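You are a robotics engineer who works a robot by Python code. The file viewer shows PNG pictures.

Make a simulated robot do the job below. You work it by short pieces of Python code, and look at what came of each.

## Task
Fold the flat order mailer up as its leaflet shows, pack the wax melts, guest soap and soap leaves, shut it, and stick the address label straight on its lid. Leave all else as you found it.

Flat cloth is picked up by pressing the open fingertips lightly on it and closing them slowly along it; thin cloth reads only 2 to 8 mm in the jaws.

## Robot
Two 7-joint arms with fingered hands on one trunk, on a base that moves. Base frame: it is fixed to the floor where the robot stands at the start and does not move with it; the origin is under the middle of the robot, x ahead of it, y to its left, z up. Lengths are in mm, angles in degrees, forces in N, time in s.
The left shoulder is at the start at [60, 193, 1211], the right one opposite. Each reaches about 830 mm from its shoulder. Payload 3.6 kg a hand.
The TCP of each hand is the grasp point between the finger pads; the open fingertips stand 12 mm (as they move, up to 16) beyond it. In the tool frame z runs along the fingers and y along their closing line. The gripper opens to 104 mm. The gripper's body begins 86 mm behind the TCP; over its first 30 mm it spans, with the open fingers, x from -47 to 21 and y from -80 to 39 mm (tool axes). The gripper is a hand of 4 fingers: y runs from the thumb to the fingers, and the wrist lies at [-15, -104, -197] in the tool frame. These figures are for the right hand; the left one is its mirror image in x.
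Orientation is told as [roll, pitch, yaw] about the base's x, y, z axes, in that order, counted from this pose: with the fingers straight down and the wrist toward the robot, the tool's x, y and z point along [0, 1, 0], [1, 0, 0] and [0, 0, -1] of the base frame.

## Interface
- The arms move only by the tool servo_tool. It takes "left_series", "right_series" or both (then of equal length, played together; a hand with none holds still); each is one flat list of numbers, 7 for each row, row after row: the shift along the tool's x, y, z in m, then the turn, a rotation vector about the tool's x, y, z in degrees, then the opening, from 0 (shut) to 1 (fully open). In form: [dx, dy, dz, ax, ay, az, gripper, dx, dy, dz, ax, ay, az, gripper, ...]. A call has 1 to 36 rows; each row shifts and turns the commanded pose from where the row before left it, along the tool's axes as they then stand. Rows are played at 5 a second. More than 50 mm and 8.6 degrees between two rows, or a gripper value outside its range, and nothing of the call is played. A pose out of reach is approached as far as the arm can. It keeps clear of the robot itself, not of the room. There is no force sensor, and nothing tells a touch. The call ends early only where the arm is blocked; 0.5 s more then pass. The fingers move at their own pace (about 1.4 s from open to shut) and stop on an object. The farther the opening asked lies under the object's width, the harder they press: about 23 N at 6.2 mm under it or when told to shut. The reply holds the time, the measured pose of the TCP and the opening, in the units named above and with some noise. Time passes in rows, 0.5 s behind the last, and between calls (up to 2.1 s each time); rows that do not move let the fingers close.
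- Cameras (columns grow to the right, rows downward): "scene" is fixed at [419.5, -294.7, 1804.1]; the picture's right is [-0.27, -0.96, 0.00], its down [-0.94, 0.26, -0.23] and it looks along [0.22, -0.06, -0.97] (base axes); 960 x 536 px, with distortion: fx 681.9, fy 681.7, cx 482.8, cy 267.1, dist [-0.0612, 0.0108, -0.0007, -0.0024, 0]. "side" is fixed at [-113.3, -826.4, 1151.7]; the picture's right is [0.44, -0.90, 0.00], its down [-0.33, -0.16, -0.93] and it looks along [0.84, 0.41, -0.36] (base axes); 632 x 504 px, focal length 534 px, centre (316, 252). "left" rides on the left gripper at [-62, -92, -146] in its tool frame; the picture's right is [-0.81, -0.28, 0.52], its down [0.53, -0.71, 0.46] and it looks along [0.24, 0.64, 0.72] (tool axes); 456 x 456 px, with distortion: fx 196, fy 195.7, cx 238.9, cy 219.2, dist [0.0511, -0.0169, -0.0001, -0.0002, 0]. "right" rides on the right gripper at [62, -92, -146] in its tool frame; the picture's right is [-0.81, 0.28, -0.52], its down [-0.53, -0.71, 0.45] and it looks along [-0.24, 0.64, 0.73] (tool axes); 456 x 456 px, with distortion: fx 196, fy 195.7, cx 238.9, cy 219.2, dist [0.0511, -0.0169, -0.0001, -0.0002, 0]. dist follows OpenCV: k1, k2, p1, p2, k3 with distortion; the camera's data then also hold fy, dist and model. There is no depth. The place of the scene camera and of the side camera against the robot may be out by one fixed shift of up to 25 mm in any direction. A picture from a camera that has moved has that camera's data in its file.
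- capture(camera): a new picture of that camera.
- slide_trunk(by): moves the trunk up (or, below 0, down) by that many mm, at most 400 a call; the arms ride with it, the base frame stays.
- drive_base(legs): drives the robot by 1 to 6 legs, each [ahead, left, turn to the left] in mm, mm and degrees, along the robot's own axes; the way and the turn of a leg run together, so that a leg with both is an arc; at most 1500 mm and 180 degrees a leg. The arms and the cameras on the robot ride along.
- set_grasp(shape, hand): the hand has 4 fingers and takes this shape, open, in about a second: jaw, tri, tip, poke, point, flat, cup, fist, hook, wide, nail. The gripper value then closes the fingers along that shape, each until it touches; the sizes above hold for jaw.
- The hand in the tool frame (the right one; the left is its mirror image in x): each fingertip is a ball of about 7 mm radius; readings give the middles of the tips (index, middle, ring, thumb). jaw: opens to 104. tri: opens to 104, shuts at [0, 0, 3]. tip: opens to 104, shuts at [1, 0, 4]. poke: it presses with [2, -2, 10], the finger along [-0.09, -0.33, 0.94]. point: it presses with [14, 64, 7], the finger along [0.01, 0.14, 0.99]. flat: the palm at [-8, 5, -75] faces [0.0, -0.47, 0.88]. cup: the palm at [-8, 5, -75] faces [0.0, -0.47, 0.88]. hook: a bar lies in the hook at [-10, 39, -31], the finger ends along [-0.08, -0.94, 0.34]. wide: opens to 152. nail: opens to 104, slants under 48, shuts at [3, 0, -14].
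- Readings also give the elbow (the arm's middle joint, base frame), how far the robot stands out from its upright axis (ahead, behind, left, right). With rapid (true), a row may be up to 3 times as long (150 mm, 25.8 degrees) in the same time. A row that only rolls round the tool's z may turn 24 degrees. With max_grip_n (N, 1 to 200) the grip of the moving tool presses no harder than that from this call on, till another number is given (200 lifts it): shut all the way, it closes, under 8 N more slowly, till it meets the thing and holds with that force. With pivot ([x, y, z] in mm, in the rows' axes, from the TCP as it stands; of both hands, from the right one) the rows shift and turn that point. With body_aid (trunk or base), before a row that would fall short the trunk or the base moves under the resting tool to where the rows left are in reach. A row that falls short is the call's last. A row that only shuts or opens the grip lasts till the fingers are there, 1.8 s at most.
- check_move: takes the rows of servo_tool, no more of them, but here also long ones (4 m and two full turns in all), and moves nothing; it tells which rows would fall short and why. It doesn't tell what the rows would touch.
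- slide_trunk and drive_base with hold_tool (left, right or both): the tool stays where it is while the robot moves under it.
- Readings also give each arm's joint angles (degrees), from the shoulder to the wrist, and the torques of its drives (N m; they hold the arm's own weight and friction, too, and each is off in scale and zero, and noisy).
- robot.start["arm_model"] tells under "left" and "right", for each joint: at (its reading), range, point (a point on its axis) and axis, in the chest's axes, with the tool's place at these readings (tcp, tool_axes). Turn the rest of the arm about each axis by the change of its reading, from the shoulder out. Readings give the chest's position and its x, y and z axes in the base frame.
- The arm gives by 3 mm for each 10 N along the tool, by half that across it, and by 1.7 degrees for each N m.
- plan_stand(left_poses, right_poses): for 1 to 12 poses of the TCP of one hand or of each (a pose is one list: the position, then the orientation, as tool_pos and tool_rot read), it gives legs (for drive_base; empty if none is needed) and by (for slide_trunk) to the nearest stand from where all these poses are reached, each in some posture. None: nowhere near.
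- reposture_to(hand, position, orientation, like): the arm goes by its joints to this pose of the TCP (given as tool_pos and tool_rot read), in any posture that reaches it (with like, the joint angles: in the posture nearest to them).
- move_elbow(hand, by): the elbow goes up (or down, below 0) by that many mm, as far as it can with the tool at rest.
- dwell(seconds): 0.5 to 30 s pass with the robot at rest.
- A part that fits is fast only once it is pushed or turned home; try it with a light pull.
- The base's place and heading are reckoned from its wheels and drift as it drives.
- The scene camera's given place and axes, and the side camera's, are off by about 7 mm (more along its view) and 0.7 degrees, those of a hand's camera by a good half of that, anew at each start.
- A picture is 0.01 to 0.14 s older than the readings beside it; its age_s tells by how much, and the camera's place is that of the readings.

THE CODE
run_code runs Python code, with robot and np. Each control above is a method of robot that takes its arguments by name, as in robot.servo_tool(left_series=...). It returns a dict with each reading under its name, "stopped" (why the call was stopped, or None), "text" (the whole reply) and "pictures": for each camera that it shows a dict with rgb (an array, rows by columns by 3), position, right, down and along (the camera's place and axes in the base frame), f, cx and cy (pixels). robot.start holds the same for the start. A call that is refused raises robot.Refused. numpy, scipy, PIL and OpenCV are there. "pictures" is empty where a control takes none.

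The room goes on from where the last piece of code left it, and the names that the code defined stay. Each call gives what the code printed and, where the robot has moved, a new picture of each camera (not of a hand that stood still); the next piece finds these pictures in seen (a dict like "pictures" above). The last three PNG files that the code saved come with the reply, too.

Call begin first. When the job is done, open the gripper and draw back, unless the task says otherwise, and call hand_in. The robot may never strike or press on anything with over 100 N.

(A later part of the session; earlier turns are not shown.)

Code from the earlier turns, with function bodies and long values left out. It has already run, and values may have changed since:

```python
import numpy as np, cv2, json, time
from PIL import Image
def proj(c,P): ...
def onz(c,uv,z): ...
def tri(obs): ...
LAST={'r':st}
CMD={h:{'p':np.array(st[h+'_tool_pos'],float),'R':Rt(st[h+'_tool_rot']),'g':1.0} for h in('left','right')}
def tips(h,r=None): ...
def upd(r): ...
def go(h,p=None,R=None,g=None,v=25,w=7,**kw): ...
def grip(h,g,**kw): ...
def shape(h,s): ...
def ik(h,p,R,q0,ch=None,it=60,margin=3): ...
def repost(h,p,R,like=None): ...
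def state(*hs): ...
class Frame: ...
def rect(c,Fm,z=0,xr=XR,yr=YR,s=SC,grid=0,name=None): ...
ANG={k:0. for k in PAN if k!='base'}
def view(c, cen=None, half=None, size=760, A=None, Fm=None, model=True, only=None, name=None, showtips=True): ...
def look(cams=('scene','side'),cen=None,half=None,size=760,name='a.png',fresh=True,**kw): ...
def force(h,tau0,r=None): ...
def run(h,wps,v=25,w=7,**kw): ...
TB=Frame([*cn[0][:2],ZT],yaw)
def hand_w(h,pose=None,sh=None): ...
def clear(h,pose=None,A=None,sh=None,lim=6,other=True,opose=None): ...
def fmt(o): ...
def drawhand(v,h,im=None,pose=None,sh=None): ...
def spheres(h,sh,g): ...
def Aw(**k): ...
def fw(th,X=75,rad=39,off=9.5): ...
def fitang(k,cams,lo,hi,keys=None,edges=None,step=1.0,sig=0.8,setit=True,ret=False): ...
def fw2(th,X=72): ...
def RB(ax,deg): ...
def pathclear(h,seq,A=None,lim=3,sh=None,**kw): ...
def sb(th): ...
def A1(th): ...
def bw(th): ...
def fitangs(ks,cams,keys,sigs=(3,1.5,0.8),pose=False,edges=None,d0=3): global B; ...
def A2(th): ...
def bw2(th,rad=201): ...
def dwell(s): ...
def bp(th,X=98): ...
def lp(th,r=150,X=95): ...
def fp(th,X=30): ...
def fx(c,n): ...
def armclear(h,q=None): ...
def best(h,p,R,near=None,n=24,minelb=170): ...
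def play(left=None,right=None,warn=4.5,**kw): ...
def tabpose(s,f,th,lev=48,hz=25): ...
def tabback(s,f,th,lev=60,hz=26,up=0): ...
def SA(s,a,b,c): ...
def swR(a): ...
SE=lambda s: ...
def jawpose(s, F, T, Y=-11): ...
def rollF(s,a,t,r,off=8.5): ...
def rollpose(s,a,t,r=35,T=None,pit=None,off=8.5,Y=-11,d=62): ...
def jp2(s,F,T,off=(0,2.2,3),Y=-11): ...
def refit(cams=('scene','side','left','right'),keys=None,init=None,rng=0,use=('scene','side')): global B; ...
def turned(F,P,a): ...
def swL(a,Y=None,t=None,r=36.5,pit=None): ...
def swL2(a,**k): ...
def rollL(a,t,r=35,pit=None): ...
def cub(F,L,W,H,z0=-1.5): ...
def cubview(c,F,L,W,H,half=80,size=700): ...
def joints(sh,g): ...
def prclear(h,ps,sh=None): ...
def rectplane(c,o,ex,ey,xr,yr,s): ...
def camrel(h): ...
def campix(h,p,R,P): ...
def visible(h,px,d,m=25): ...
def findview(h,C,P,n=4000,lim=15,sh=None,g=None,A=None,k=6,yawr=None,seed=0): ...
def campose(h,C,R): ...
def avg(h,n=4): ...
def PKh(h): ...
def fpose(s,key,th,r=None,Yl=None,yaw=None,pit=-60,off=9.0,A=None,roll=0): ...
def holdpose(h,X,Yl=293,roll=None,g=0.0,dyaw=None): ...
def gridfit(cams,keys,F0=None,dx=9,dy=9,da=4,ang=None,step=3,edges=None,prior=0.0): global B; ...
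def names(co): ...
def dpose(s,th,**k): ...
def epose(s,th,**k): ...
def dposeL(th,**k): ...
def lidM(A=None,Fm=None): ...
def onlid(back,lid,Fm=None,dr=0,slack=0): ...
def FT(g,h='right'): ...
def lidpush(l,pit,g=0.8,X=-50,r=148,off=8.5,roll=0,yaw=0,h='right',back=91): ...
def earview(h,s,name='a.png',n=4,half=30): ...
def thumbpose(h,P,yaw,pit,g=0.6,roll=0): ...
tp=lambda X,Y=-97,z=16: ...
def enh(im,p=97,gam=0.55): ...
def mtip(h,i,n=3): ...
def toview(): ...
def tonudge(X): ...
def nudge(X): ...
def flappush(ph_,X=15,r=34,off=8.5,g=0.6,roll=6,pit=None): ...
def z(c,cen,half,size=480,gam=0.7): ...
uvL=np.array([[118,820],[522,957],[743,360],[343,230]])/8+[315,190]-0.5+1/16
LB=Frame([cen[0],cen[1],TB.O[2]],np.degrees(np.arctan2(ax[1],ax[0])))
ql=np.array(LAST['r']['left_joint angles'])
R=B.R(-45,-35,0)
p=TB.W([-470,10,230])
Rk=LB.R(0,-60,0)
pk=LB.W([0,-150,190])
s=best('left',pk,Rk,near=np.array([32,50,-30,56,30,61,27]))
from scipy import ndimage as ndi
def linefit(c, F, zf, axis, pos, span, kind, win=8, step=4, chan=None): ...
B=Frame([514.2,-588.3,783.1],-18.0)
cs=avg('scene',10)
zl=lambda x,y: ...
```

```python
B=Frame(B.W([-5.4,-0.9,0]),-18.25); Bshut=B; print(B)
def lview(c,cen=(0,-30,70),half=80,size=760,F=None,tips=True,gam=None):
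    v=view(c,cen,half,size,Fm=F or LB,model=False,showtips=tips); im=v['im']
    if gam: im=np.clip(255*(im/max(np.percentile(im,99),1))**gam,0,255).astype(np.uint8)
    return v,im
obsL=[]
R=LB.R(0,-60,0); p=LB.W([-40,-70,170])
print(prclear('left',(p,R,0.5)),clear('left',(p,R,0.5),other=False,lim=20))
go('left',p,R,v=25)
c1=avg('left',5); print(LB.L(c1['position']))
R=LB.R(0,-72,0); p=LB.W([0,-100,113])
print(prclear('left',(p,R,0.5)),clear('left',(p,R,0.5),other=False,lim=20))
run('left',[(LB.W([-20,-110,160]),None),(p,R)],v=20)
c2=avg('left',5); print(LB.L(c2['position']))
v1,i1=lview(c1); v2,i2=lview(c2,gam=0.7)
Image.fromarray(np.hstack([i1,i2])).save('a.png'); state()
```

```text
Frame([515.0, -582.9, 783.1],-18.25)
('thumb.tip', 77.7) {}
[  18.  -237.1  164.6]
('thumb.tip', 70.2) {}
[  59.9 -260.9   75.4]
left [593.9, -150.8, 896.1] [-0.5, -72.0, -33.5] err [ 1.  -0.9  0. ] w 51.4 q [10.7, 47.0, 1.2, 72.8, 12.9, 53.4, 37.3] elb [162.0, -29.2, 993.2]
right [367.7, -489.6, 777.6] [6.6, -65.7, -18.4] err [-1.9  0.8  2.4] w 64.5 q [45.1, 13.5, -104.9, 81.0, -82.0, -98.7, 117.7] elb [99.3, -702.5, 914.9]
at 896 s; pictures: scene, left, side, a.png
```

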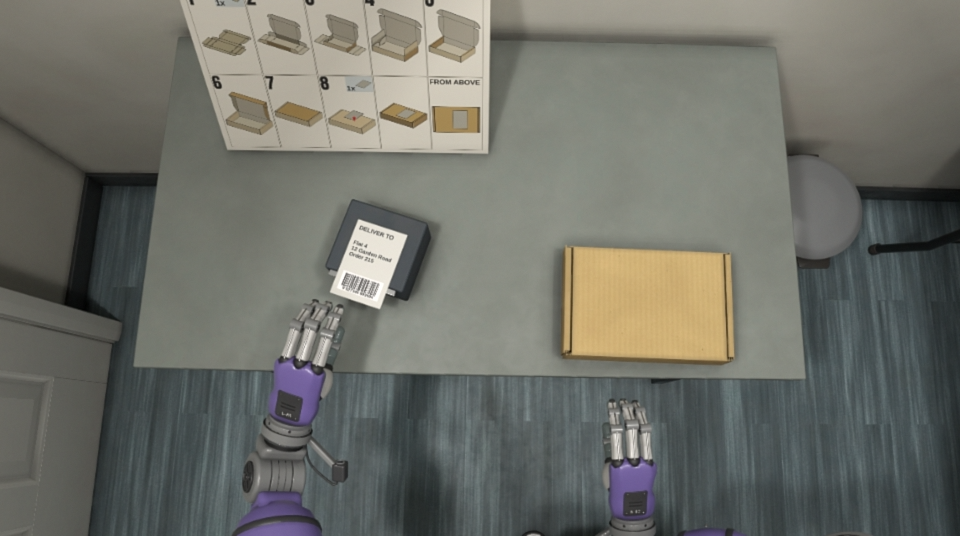

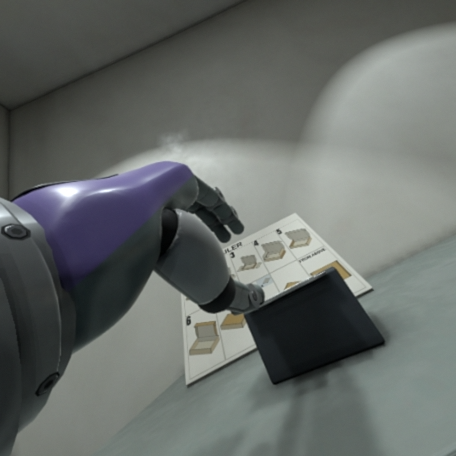

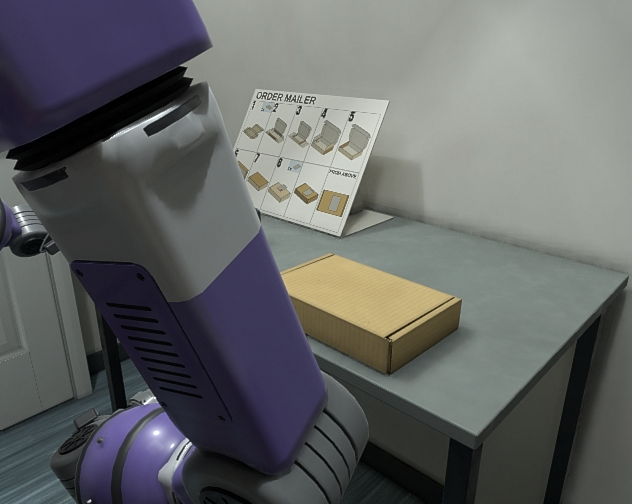

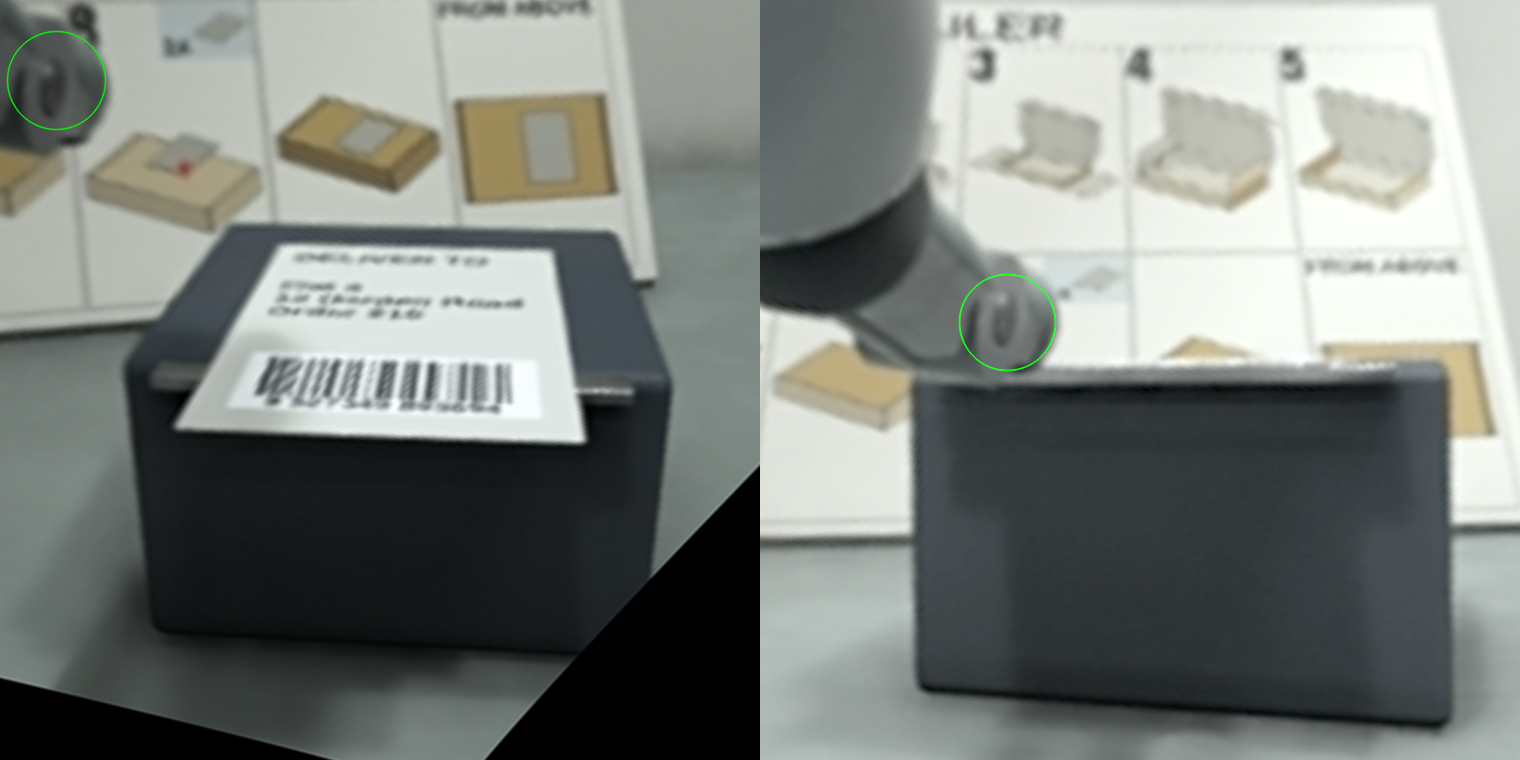

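```python
uv1=[(174,430),(587,444),(555,250),(278,244)]
Ps=[]
for a,b in zip(uv1,uvL):
    P,e=tri([(v1,a),(cs,b)]); Ps.append(P); print(LB.L(P).round(1),e)
# peel bar corners
for a,b in (((150,381),(105,668)),((633,392),(636,850))):
    P,e=tri([(v1,a),(cs,np.array(b)/8+[315,190]-0.5+1/16)]); print('bar',LB.L(P).round(1),e)
# printer bottom corners
for a in ((158,628),):
    print('foot',LB.L(onz(v1,[a],TB.O[2]-1.5)).round(1))
for a in ((922,690),(1448,725)):
    print('foot',LB.L(onz(v2,[(a[0]-760,a[1])],TB.O[2]-1.5)).round(1))
Image.fromarray(np.hstack([rect(c1,LB,72,(-70,70),(-70,80),5,10),rect(cs,LB,72,(-70,70),(-70,80),5,10)])).save('a.png')
C,r_,N=hand_w('left',(np.zeros(3),np.eye(3),0.25))
for c_,rr,n in zip(C,r_,N):
    if 'thumb' in n or 'index' in n or 'middle' in n: print(n,c_.round(0),rr)
```

```text
[-38.1 -56.8  70.6] [0.9, 0.9]
[ 39.3 -58.   71.6] [1.3, 1.3]
[40.2 57.2 72.2] [1.6, 1.6]
[-37.9  58.   71.8] [1.1, 1.1]
bar [-50.4 -31.4  68.9] [1.2, 1.2]
bar [ 51.3 -33.4  70.9] [0.7, 0.7]
foot [[-55.7 -24.6  -1.5]]
foot [[-55.1 -21.9  -1.5]]
foot [[ 62.2 -21.5  -1.5]]
index.0 [ -9.  32. -78.] 7.5
index.0 [ -9.  32. -68.] 7.5
index.0 [ -8.  31. -58.] 7.5
index.0 [ -8.  30. -48.] 7.5
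index.0 [ -8.  29. -38.] 7.5
index.1 [ -8.  28. -30.] 7.5
index.1 [ -7.  28. -21.] 7.5
index.1 [ -7.  27. -13.] 7.5
index.2 [-7. 24. -7.] 7.5
index.2 [-6. 22. -2.] 7.5
index.tip [-6. 19.  4.] 7.5
middle.0 [ 11.  40. -78.] 7.5
middle.0 [ 11.  42. -68.] 7.5
middle.0 [ 11.  45. -58.] 7.5
middle.0 [ 11.  47. -47.] 7.5
middle.0 [ 11.  50. -37.] 7.5
middle.1 [ 11.  46. -28.] 7.5
middle.1 [ 11.  43. -20.] 7.5
middle.1 [ 11.  39. -11.] 7.5
middle.2 [11. 33. -6.] 7.5
middle.2 [11. 26. -1.] 7.5
middle.tip [11. 20.  4.] 7.5
thumb.0 [ -3. -23. -82.] 14.8
thumb.0 [ -3. -26. -75.] 14.2
thumb.0 [ -2. -29. -67.] 13.2
thumb.0 [ -2. -32. -59.] 11.8
thumb.0 [ -2. -35. -52.] 10.0
thumb.1 [ -2. -29. -41.] 8.0
thumb.1 [ -1. -26. -30.] 8.0
thumb.1 [ -1. -24. -19.] 8.0
thumb.2 [ -1. -23. -12.] 8.0
thumb.2 [ -0. -21.  -4.] 8.0
thumb.tip [  0. -20.   3.] 8.0
at 896 s; pictures: a.png
```

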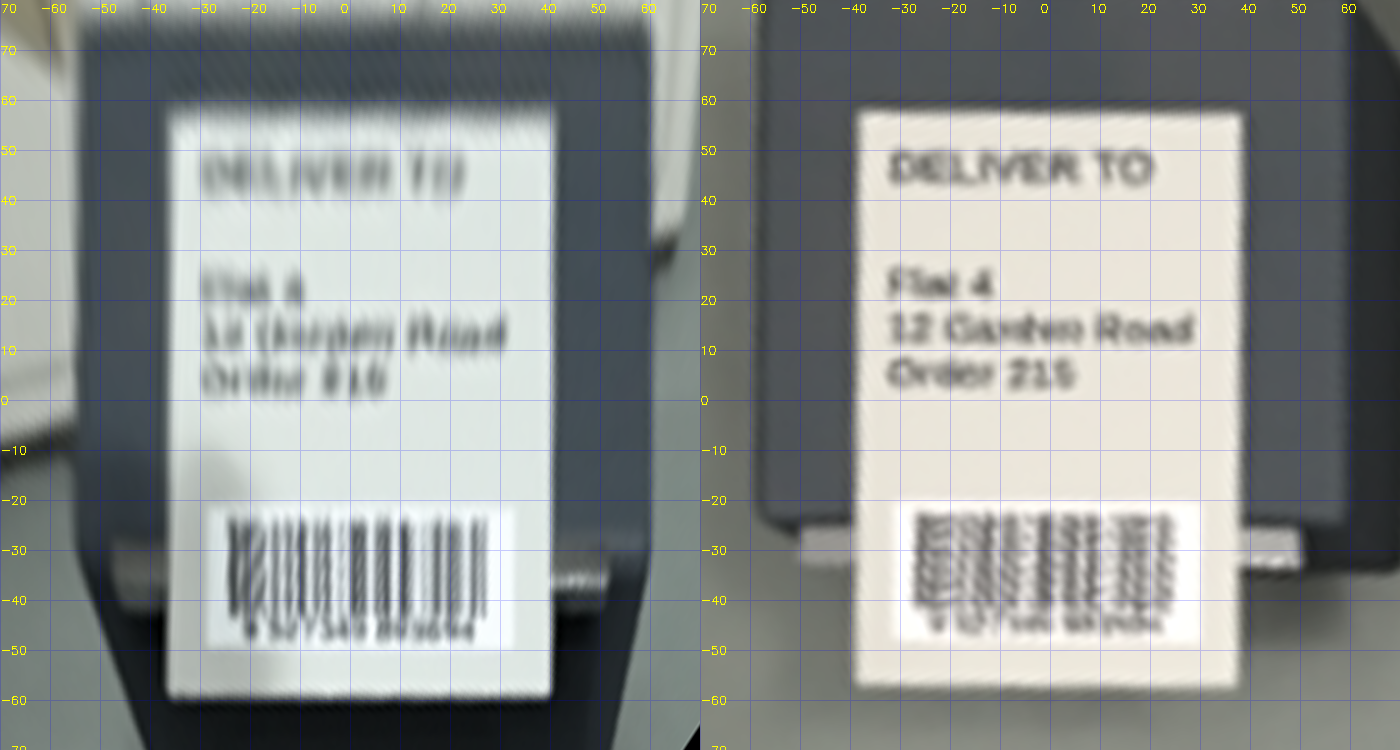

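```python
shape('left','tri')
grip('left',0.28)
RL=LB.R(0,-76,0)
def lpose(Y,zz=71.0,X=1.0,R=None,g=None):
    R=RL if R is None else R
    return (LB.W([X,Y,zz])-R@np.array([0,0,3.]),R,g)
for Y in (-80,-44.5):
    ps=lpose(Y,g=0.28); q,e=ik('left',ps[0],ps[1],LAST['r']['left_joint angles'])
    print(Y,prclear('left',ps),clear('left',ps,other=False,lim=25),q.round(),armclear('left',q))
run('left',[lpose(-90,85),lpose(-76)],v=12,w=4)
c=avg('left',4); v,i=lview(c,cen=(0,-50,65),half=70,gam=0.7); cs2=avg('scene',3); v_,i_=lview(cs2,cen=(0,-50,71),half=70)
Image.fromarray(np.hstack([i,i_])).save('a.png'); state(); print([LB.L(t).round(1).tolist() for t in tips('left')])
```

```text
-80 ('index.tip', 40.1) {} [24. 41. -6. 54.  9. 66. 36.] {'printer': 179.0, 'leaflet': 430.0, 'table': 82.0, 'wall': 650.0}
-44.5 ('thumb.tip', 11.9) {('table', 'flange'): 23.7} [ 31.  39. -10.  49.   7.  65.  37.] {'printer': 144.0, 'leaflet': 397.0, 'table': 48.0, 'wall': 617.0}
left [608.6, -163.9, 855.7] [-0.7, -76.2, -33.3] err [-1.2 -1.3  0.9] w 29.8 q [24.4, 40.0, -6.1, 53.7, 8.5, 65.8, 36.6] elb [203.1, -73.2, 964.2]
right [367.7, -489.6, 777.5] [6.6, -65.7, -18.3] err [-1.9  0.8  2.3] w 64.5 q [45.1, 13.5, -104.9, 80.9, -82.0, -98.7, 117.8] elb [99.3, -702.5, 914.9]
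[[11.3, -70.5, 91.6], [-6.6, -70.7, 93.3], [-21.8, -134.3, 79.4], [2.6, -81.6, 50.6]]
at 900 s; pictures: scene, left, side, a.png
```

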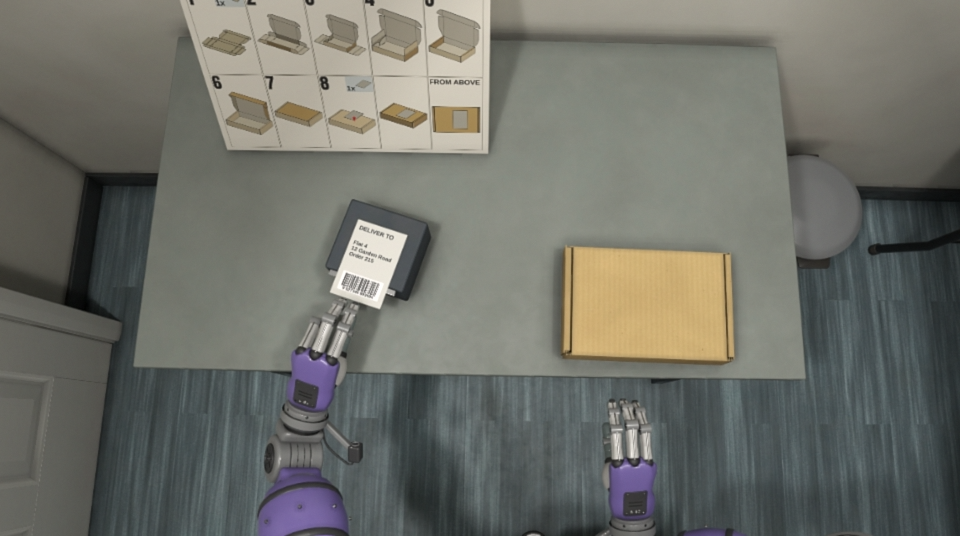

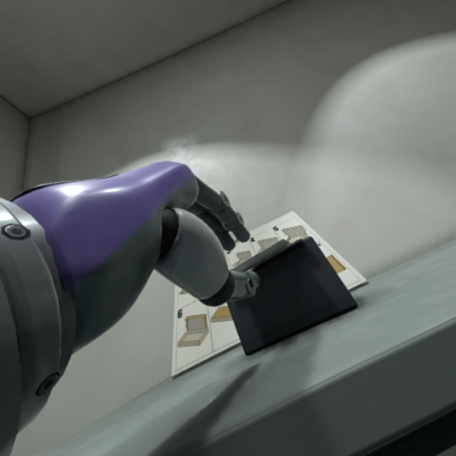

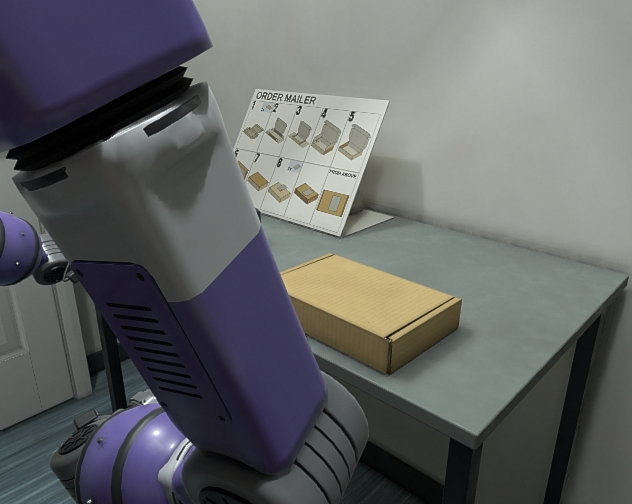

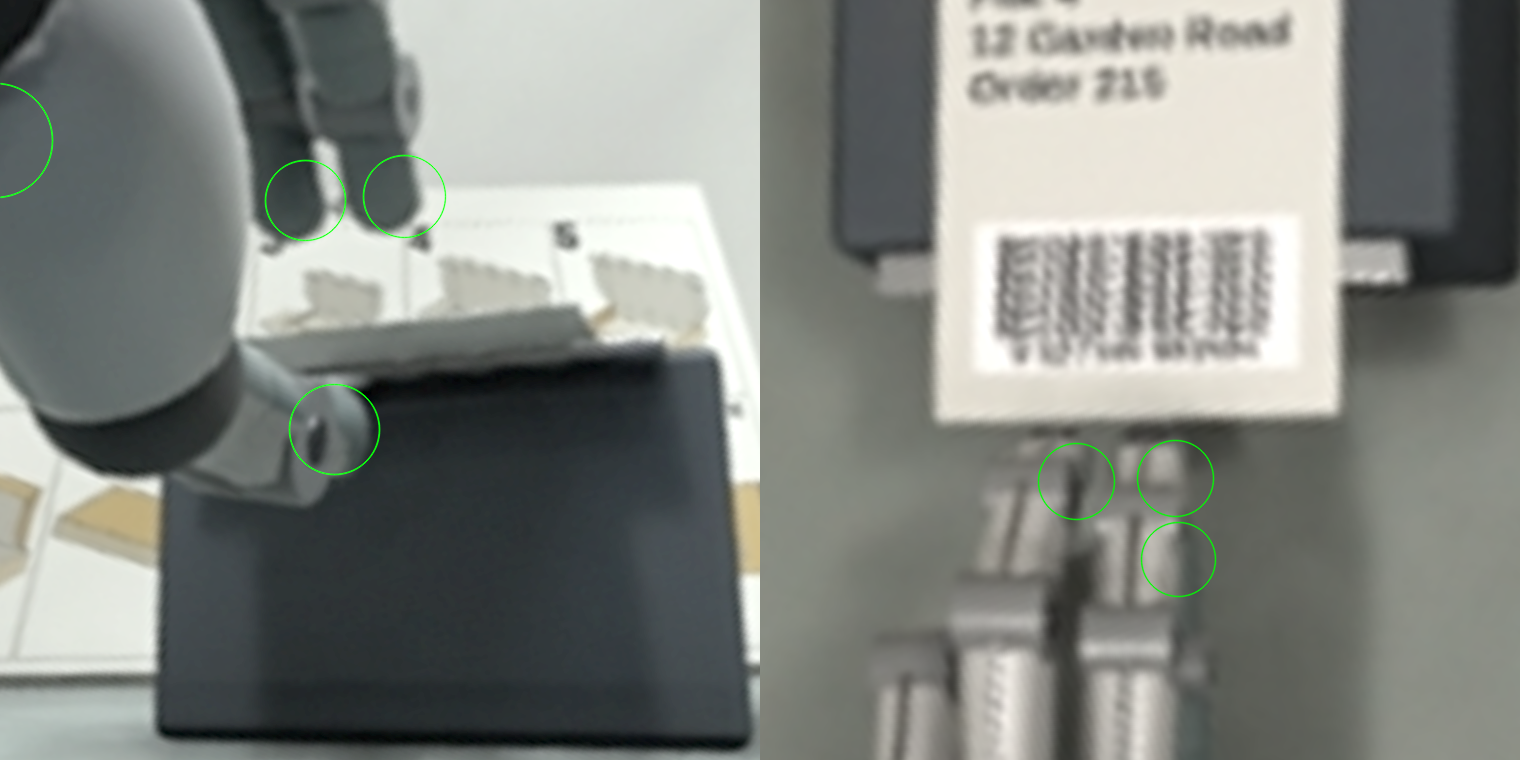

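```python
P,e=tri([(v1,(587,444)),(v,(577,306))]); print(LB.L(P).round(1),e)
P,e=tri([(v1,(633,392)),(v,(663,343))]); print('bar',LB.L(P).round(1),e)
run('left',[lpose(-60,70.3,X=1.2),lpose(-46,70.3,X=1.2)],v=6,w=4)
c=avg('left',4); v,i=lview(c,cen=(0,-50,65),half=50,gam=0.7); cs2=avg('scene',3); v_,i_=lview(cs2,cen=(0,-50,71),half=50)
Image.fromarray(np.hstack([i,i_])).save('a.png'); state(); print([LB.L(t).round(1).tolist() for t in tips('left')])
```

```text
[ 39.1 -61.2  72.5] [1.1, 1.1]
bar [ 50.9 -35.1  71.2] [0.8, 0.8]
left [633.5, -178.6, 853.7] [-0.6, -76.1, -33.3] err [-1.1  0.9 -0.4] w 29.8 q [30.7, 38.3, -8.7, 49.0, 6.7, 65.3, 37.0] elb [227.7, -89.7, 962.6]
right [367.7, -489.6, 777.5] [6.6, -65.7, -18.3] err [-1.9  0.8  2.3] w 64.5 q [45.1, 13.5, -104.9, 80.9, -82.0, -98.7, 117.8] elb [99.3, -702.5, 914.9]
[[9.6, -41.6, 89.6], [-8.3, -41.8, 91.3], [-23.4, -105.5, 77.5], [0.8, -52.8, 48.6]]
at 902 s; pictures: scene, left, side, a.png
```

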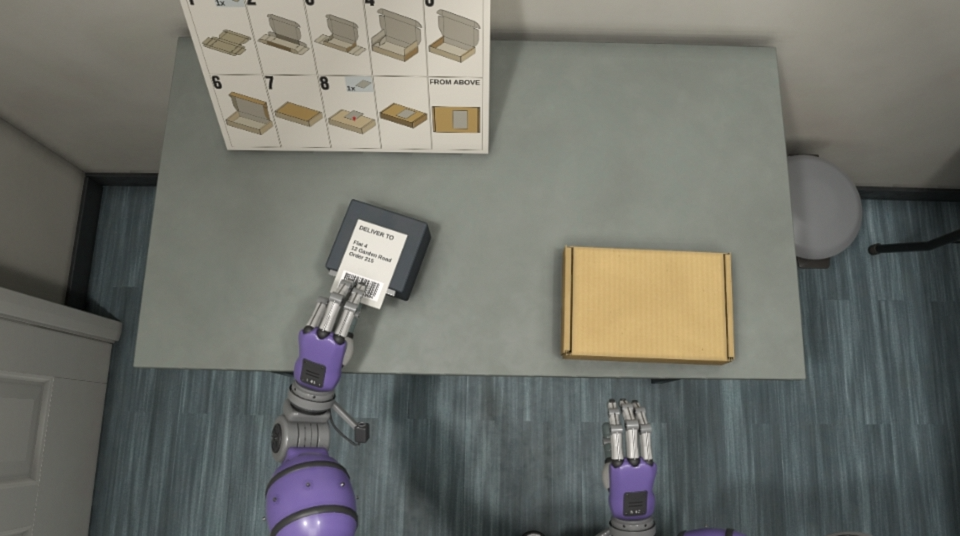

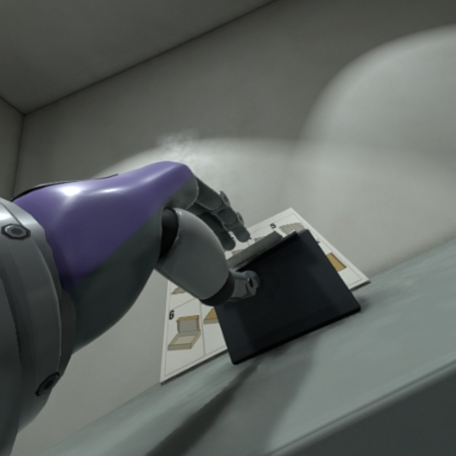

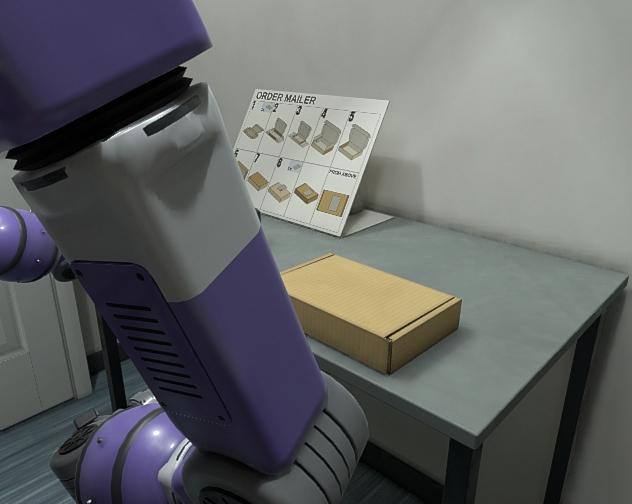

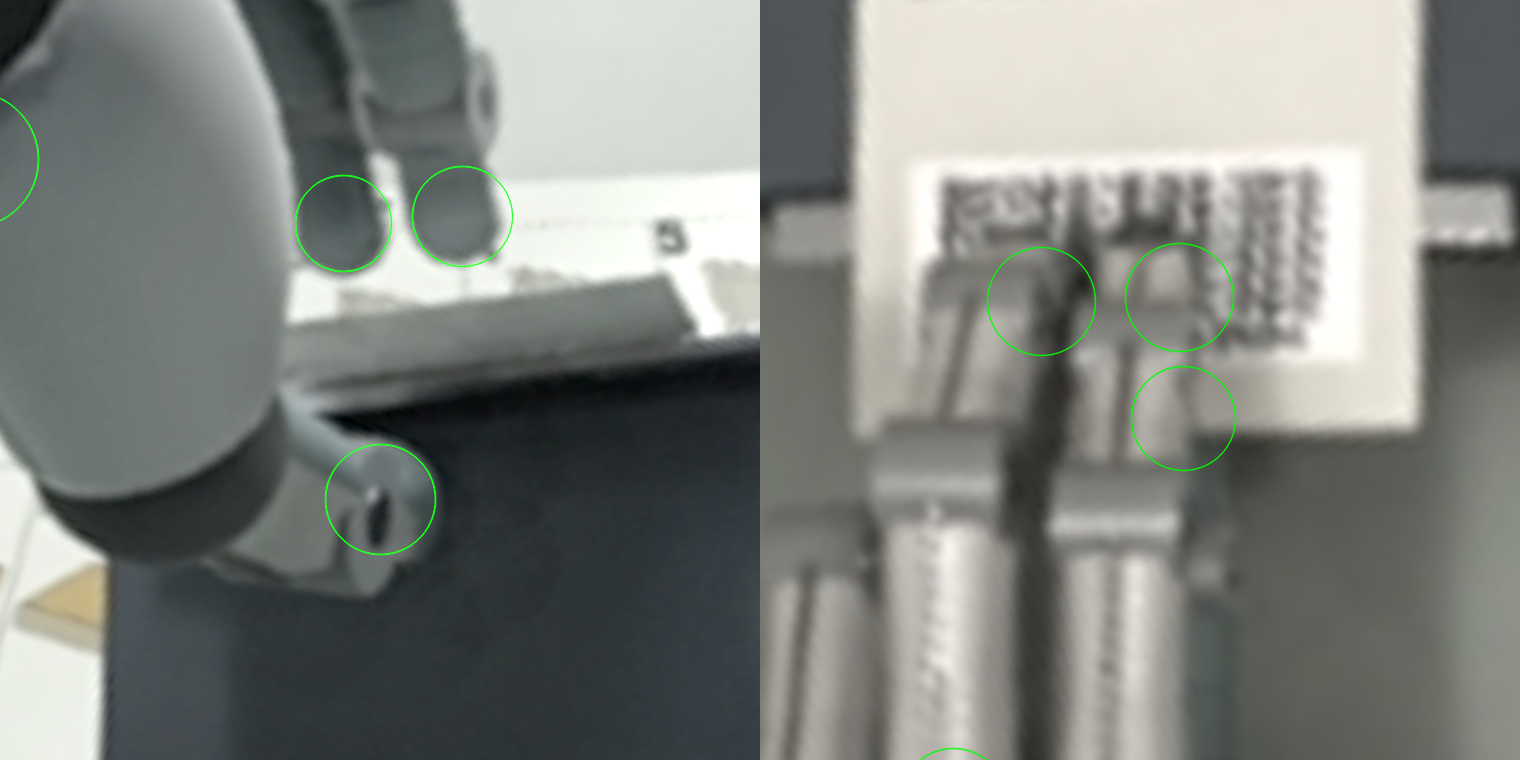

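```python
run('left',[lpose(-44.5,72.4,X=2.0)],v=3,w=4)
tl0=np.array(LAST['r']['left_joint torques'])
run('left',[(None,None,0.12)],v=3)
print([LB.L(t).round(1).tolist() for t in tips('left')])
r=grip('left',0.0,max_grip_n=10)
upd(robot.dwell(seconds=0.7))
c=avg('left',4); v,i=lview(c,cen=(0,-50,65),half=50,gam=0.7); cs2=avg('scene',3); v_,i_=lview(cs2,cen=(0,0,71),half=90)
Image.fromarray(np.hstack([i,i_])).save('a.png'); state(); print([LB.L(t).round(1).tolist() for t in tips('left')], force('left',tl0).round(1))
```

```text
[[9.3, -43.1, 82.4], [-6.7, -42.4, 82.6], [-22.8, -105.9, 80.0], [3.1, -50.3, 60.5]]
left [634.9, -180.5, 855.6] [-0.5, -76.1, -33.3] err [-0.5  0.5 -0.6] w 4.1 q [30.3, 38.4, -8.5, 50.0, 6.8, 64.5, 36.9] elb [225.4, -87.0, 964.6]
right [367.6, -489.6, 777.6] [6.6, -65.7, -18.3] err [-2.   0.8  2.4] w 64.5 q [45.1, 13.5, -104.9, 80.9, -82.0, -98.7, 117.8] elb [99.3, -702.5, 914.9]
[[10.5, -43.0, 78.1], [-5.5, -44.3, 78.2], [-22.3, -112.2, 83.0], [2.3, -48.1, 67.1]] [ 1.9 -1.  -0.9]
at 906 s; pictures: scene, left, side, a.png
```

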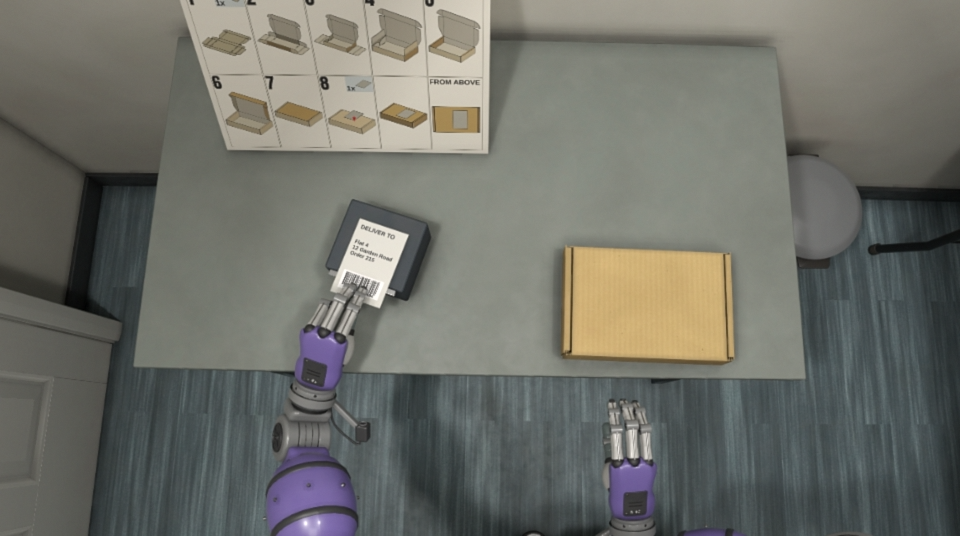

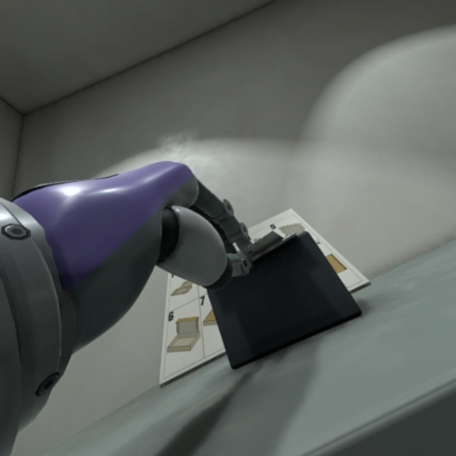

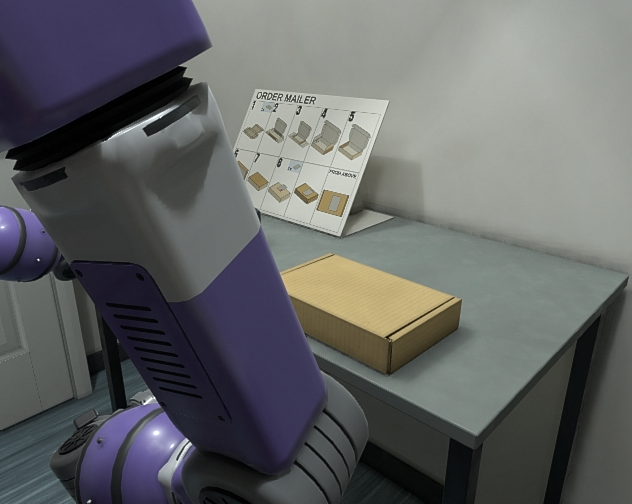

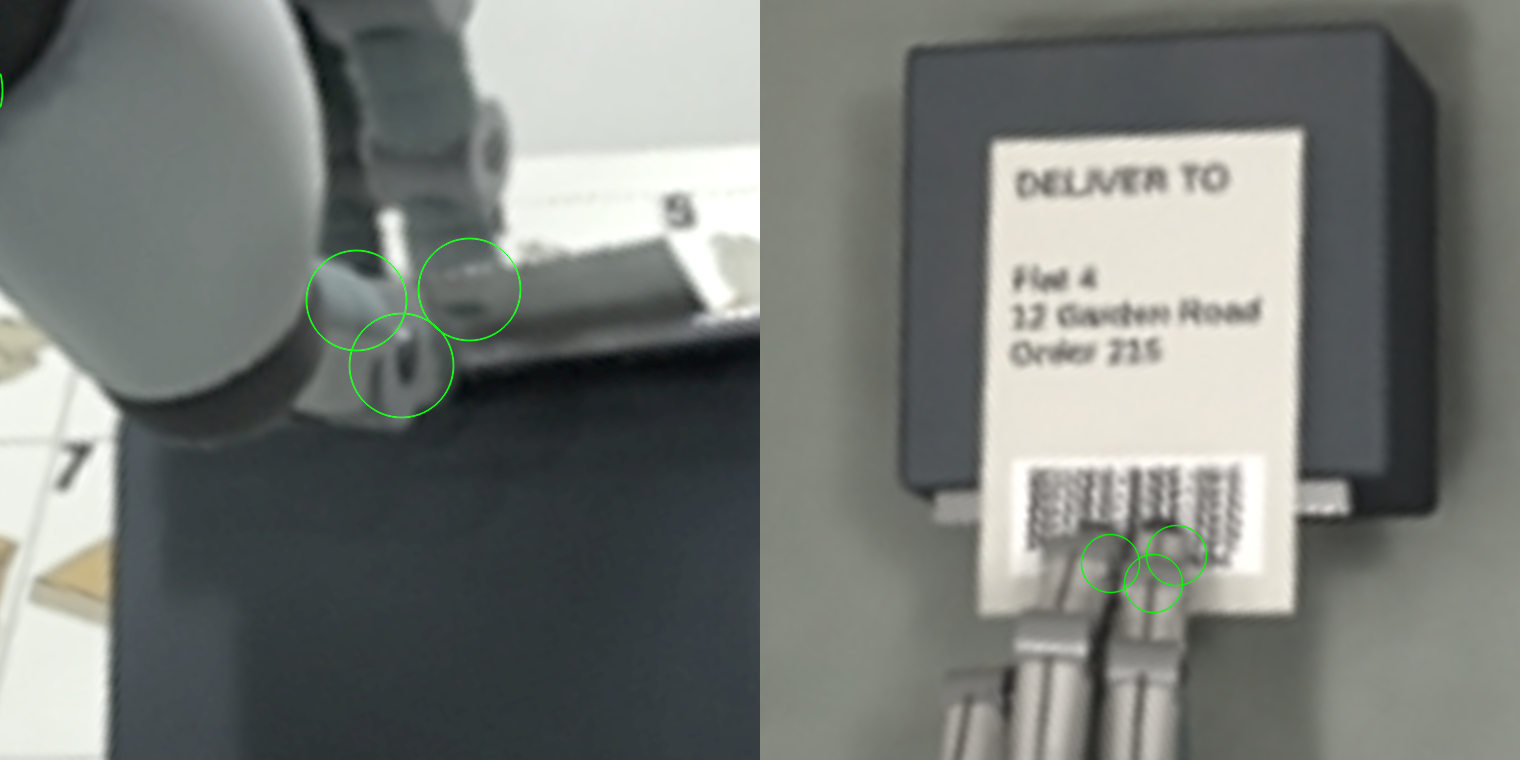

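```python
p0=CMD['left']['p'].copy()
for dz in (5,15):
    go('left',p0+[0,0,dz],v=2.5)
    print(dz,force('left',tl0).round(1),[LB.L(t).round(1).tolist() for t in tips('left')])
c=avg('left',4); v,i=lview(c,cen=(0,-20,80),half=75,gam=0.7); cs2=avg('scene',3); v_,i_=lview(cs2,cen=(0,0,71),half=90)
Image.fromarray(np.hstack([i,i_])).save('a.png'); state()
```

```text
5 [-0.3  0.  -0. ] [[11.1, -43.2, 84.0], [-4.9, -44.5, 84.1], [-21.9, -112.3, 88.9], [3.0, -48.3, 73.0]]
15 [ 1.4  0.  -0.5] [[10.0, -41.7, 92.4], [-7.6, -43.0, 92.6], [-23.2, -112.6, 97.9], [1.9, -46.8, 81.4]]
left [636.2, -180.8, 869.9] [-0.5, -76.1, -33.3] err [ 0.8  0.2 -1.3] w 4.2 q [28.1, 39.8, -7.3, 55.2, 7.7, 61.2, 37.0] elb [214.8, -78.3, 967.4]
right [367.6, -489.6, 777.6] [6.6, -65.7, -18.4] err [-2.   0.8  2.4] w 64.5 q [45.1, 13.5, -104.9, 80.9, -82.0, -98.7, 117.8] elb [99.3, -702.5, 914.9]
at 908 s; pictures: scene, left, side, a.png
```

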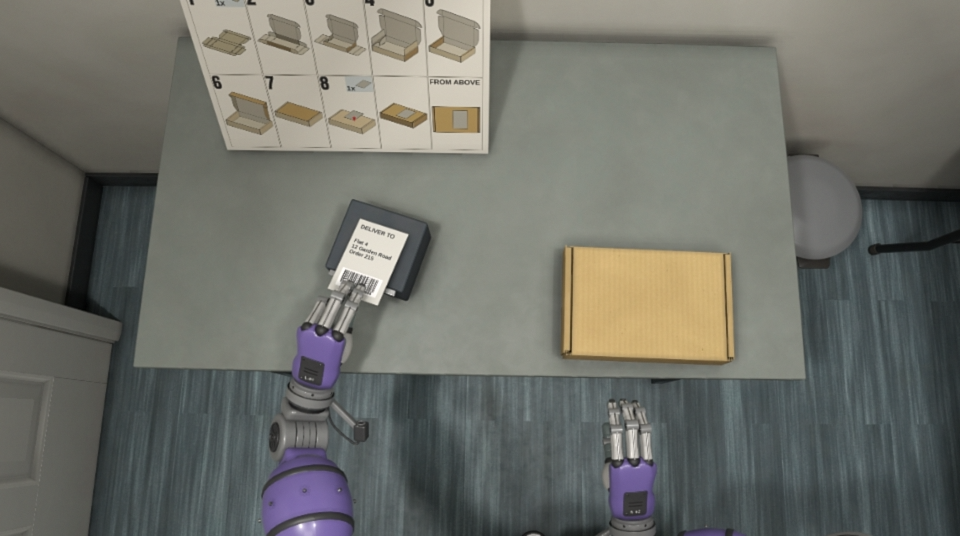

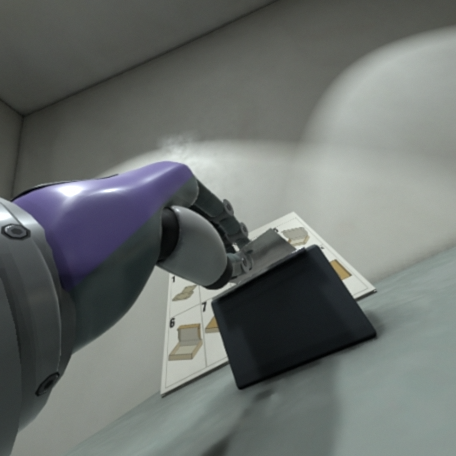

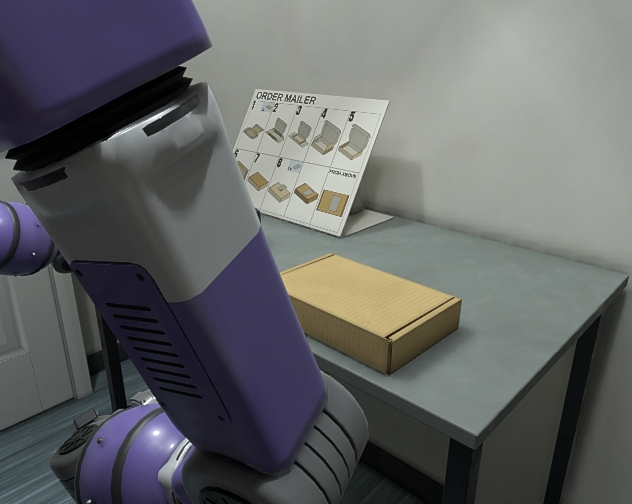

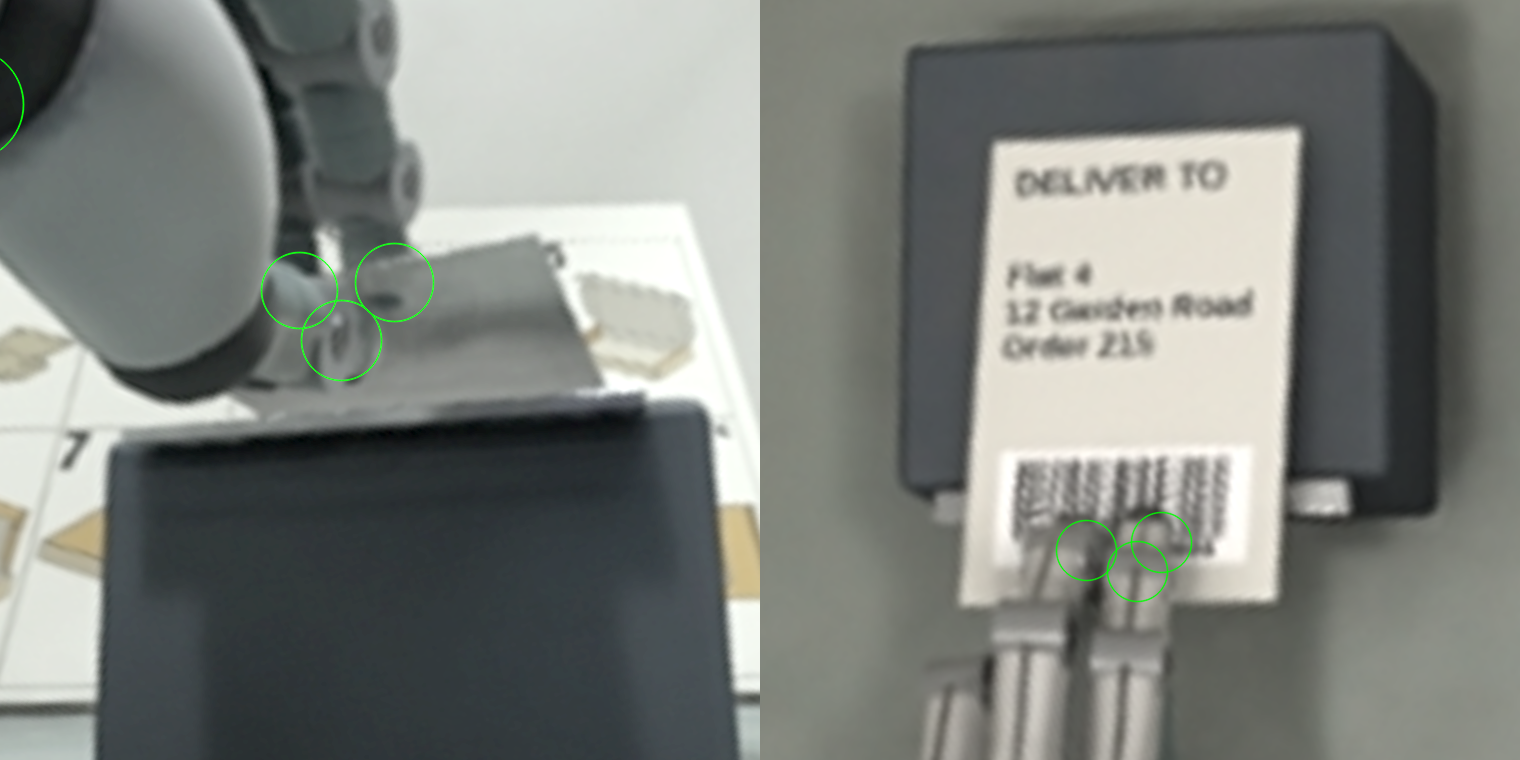

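```python
ims=[]
for dz in (30,60):
    go('left',p0+[0,0,dz],v=4)
    print(dz,force('left',tl0).round(1),[LB.L(t).round(1).tolist() for t in tips('left')])
    c=avg('left',4); v,i=lview(c,cen=(0,-10,65+dz*.8),half=75,gam=0.7,size=640); cs2=avg('scene',3); v_,i_=lview(cs2,cen=(0,0,71+dz*.7),half=90,size=640)
    ims.append(np.hstack([i,i_]))
Image.fromarray(np.vstack(ims)).save('a.png'); state()
```

```text
30 [-2.6  1.1  0.7] [[11.0, -42.8, 108.5], [-6.6, -44.0, 108.7], [-22.5, -112.1, 114.8], [2.8, -47.9, 97.5]]
60 [-3.   2.6  1.4] [[11.4, -42.9, 138.7], [-6.2, -44.2, 138.8], [-22.2, -112.2, 145.2], [3.3, -48.1, 127.7]]
left [634.4, -181.3, 916.2] [-0.7, -76.0, -33.2] err [-1.  -0.3  0. ] w 4.5 q [21.6, 43.7, -2.9, 69.0, 10.5, 52.4, 37.5] elb [200.2, -54.8, 982.6]
right [367.7, -489.6, 777.5] [6.6, -65.7, -18.3] err [-1.9  0.8  2.3] w 64.5 q [45.1, 13.5, -104.9, 80.9, -82.0, -98.7, 117.8] elb [99.3, -702.5, 914.9]
at 911 s; pictures: scene, left, side, a.png
```

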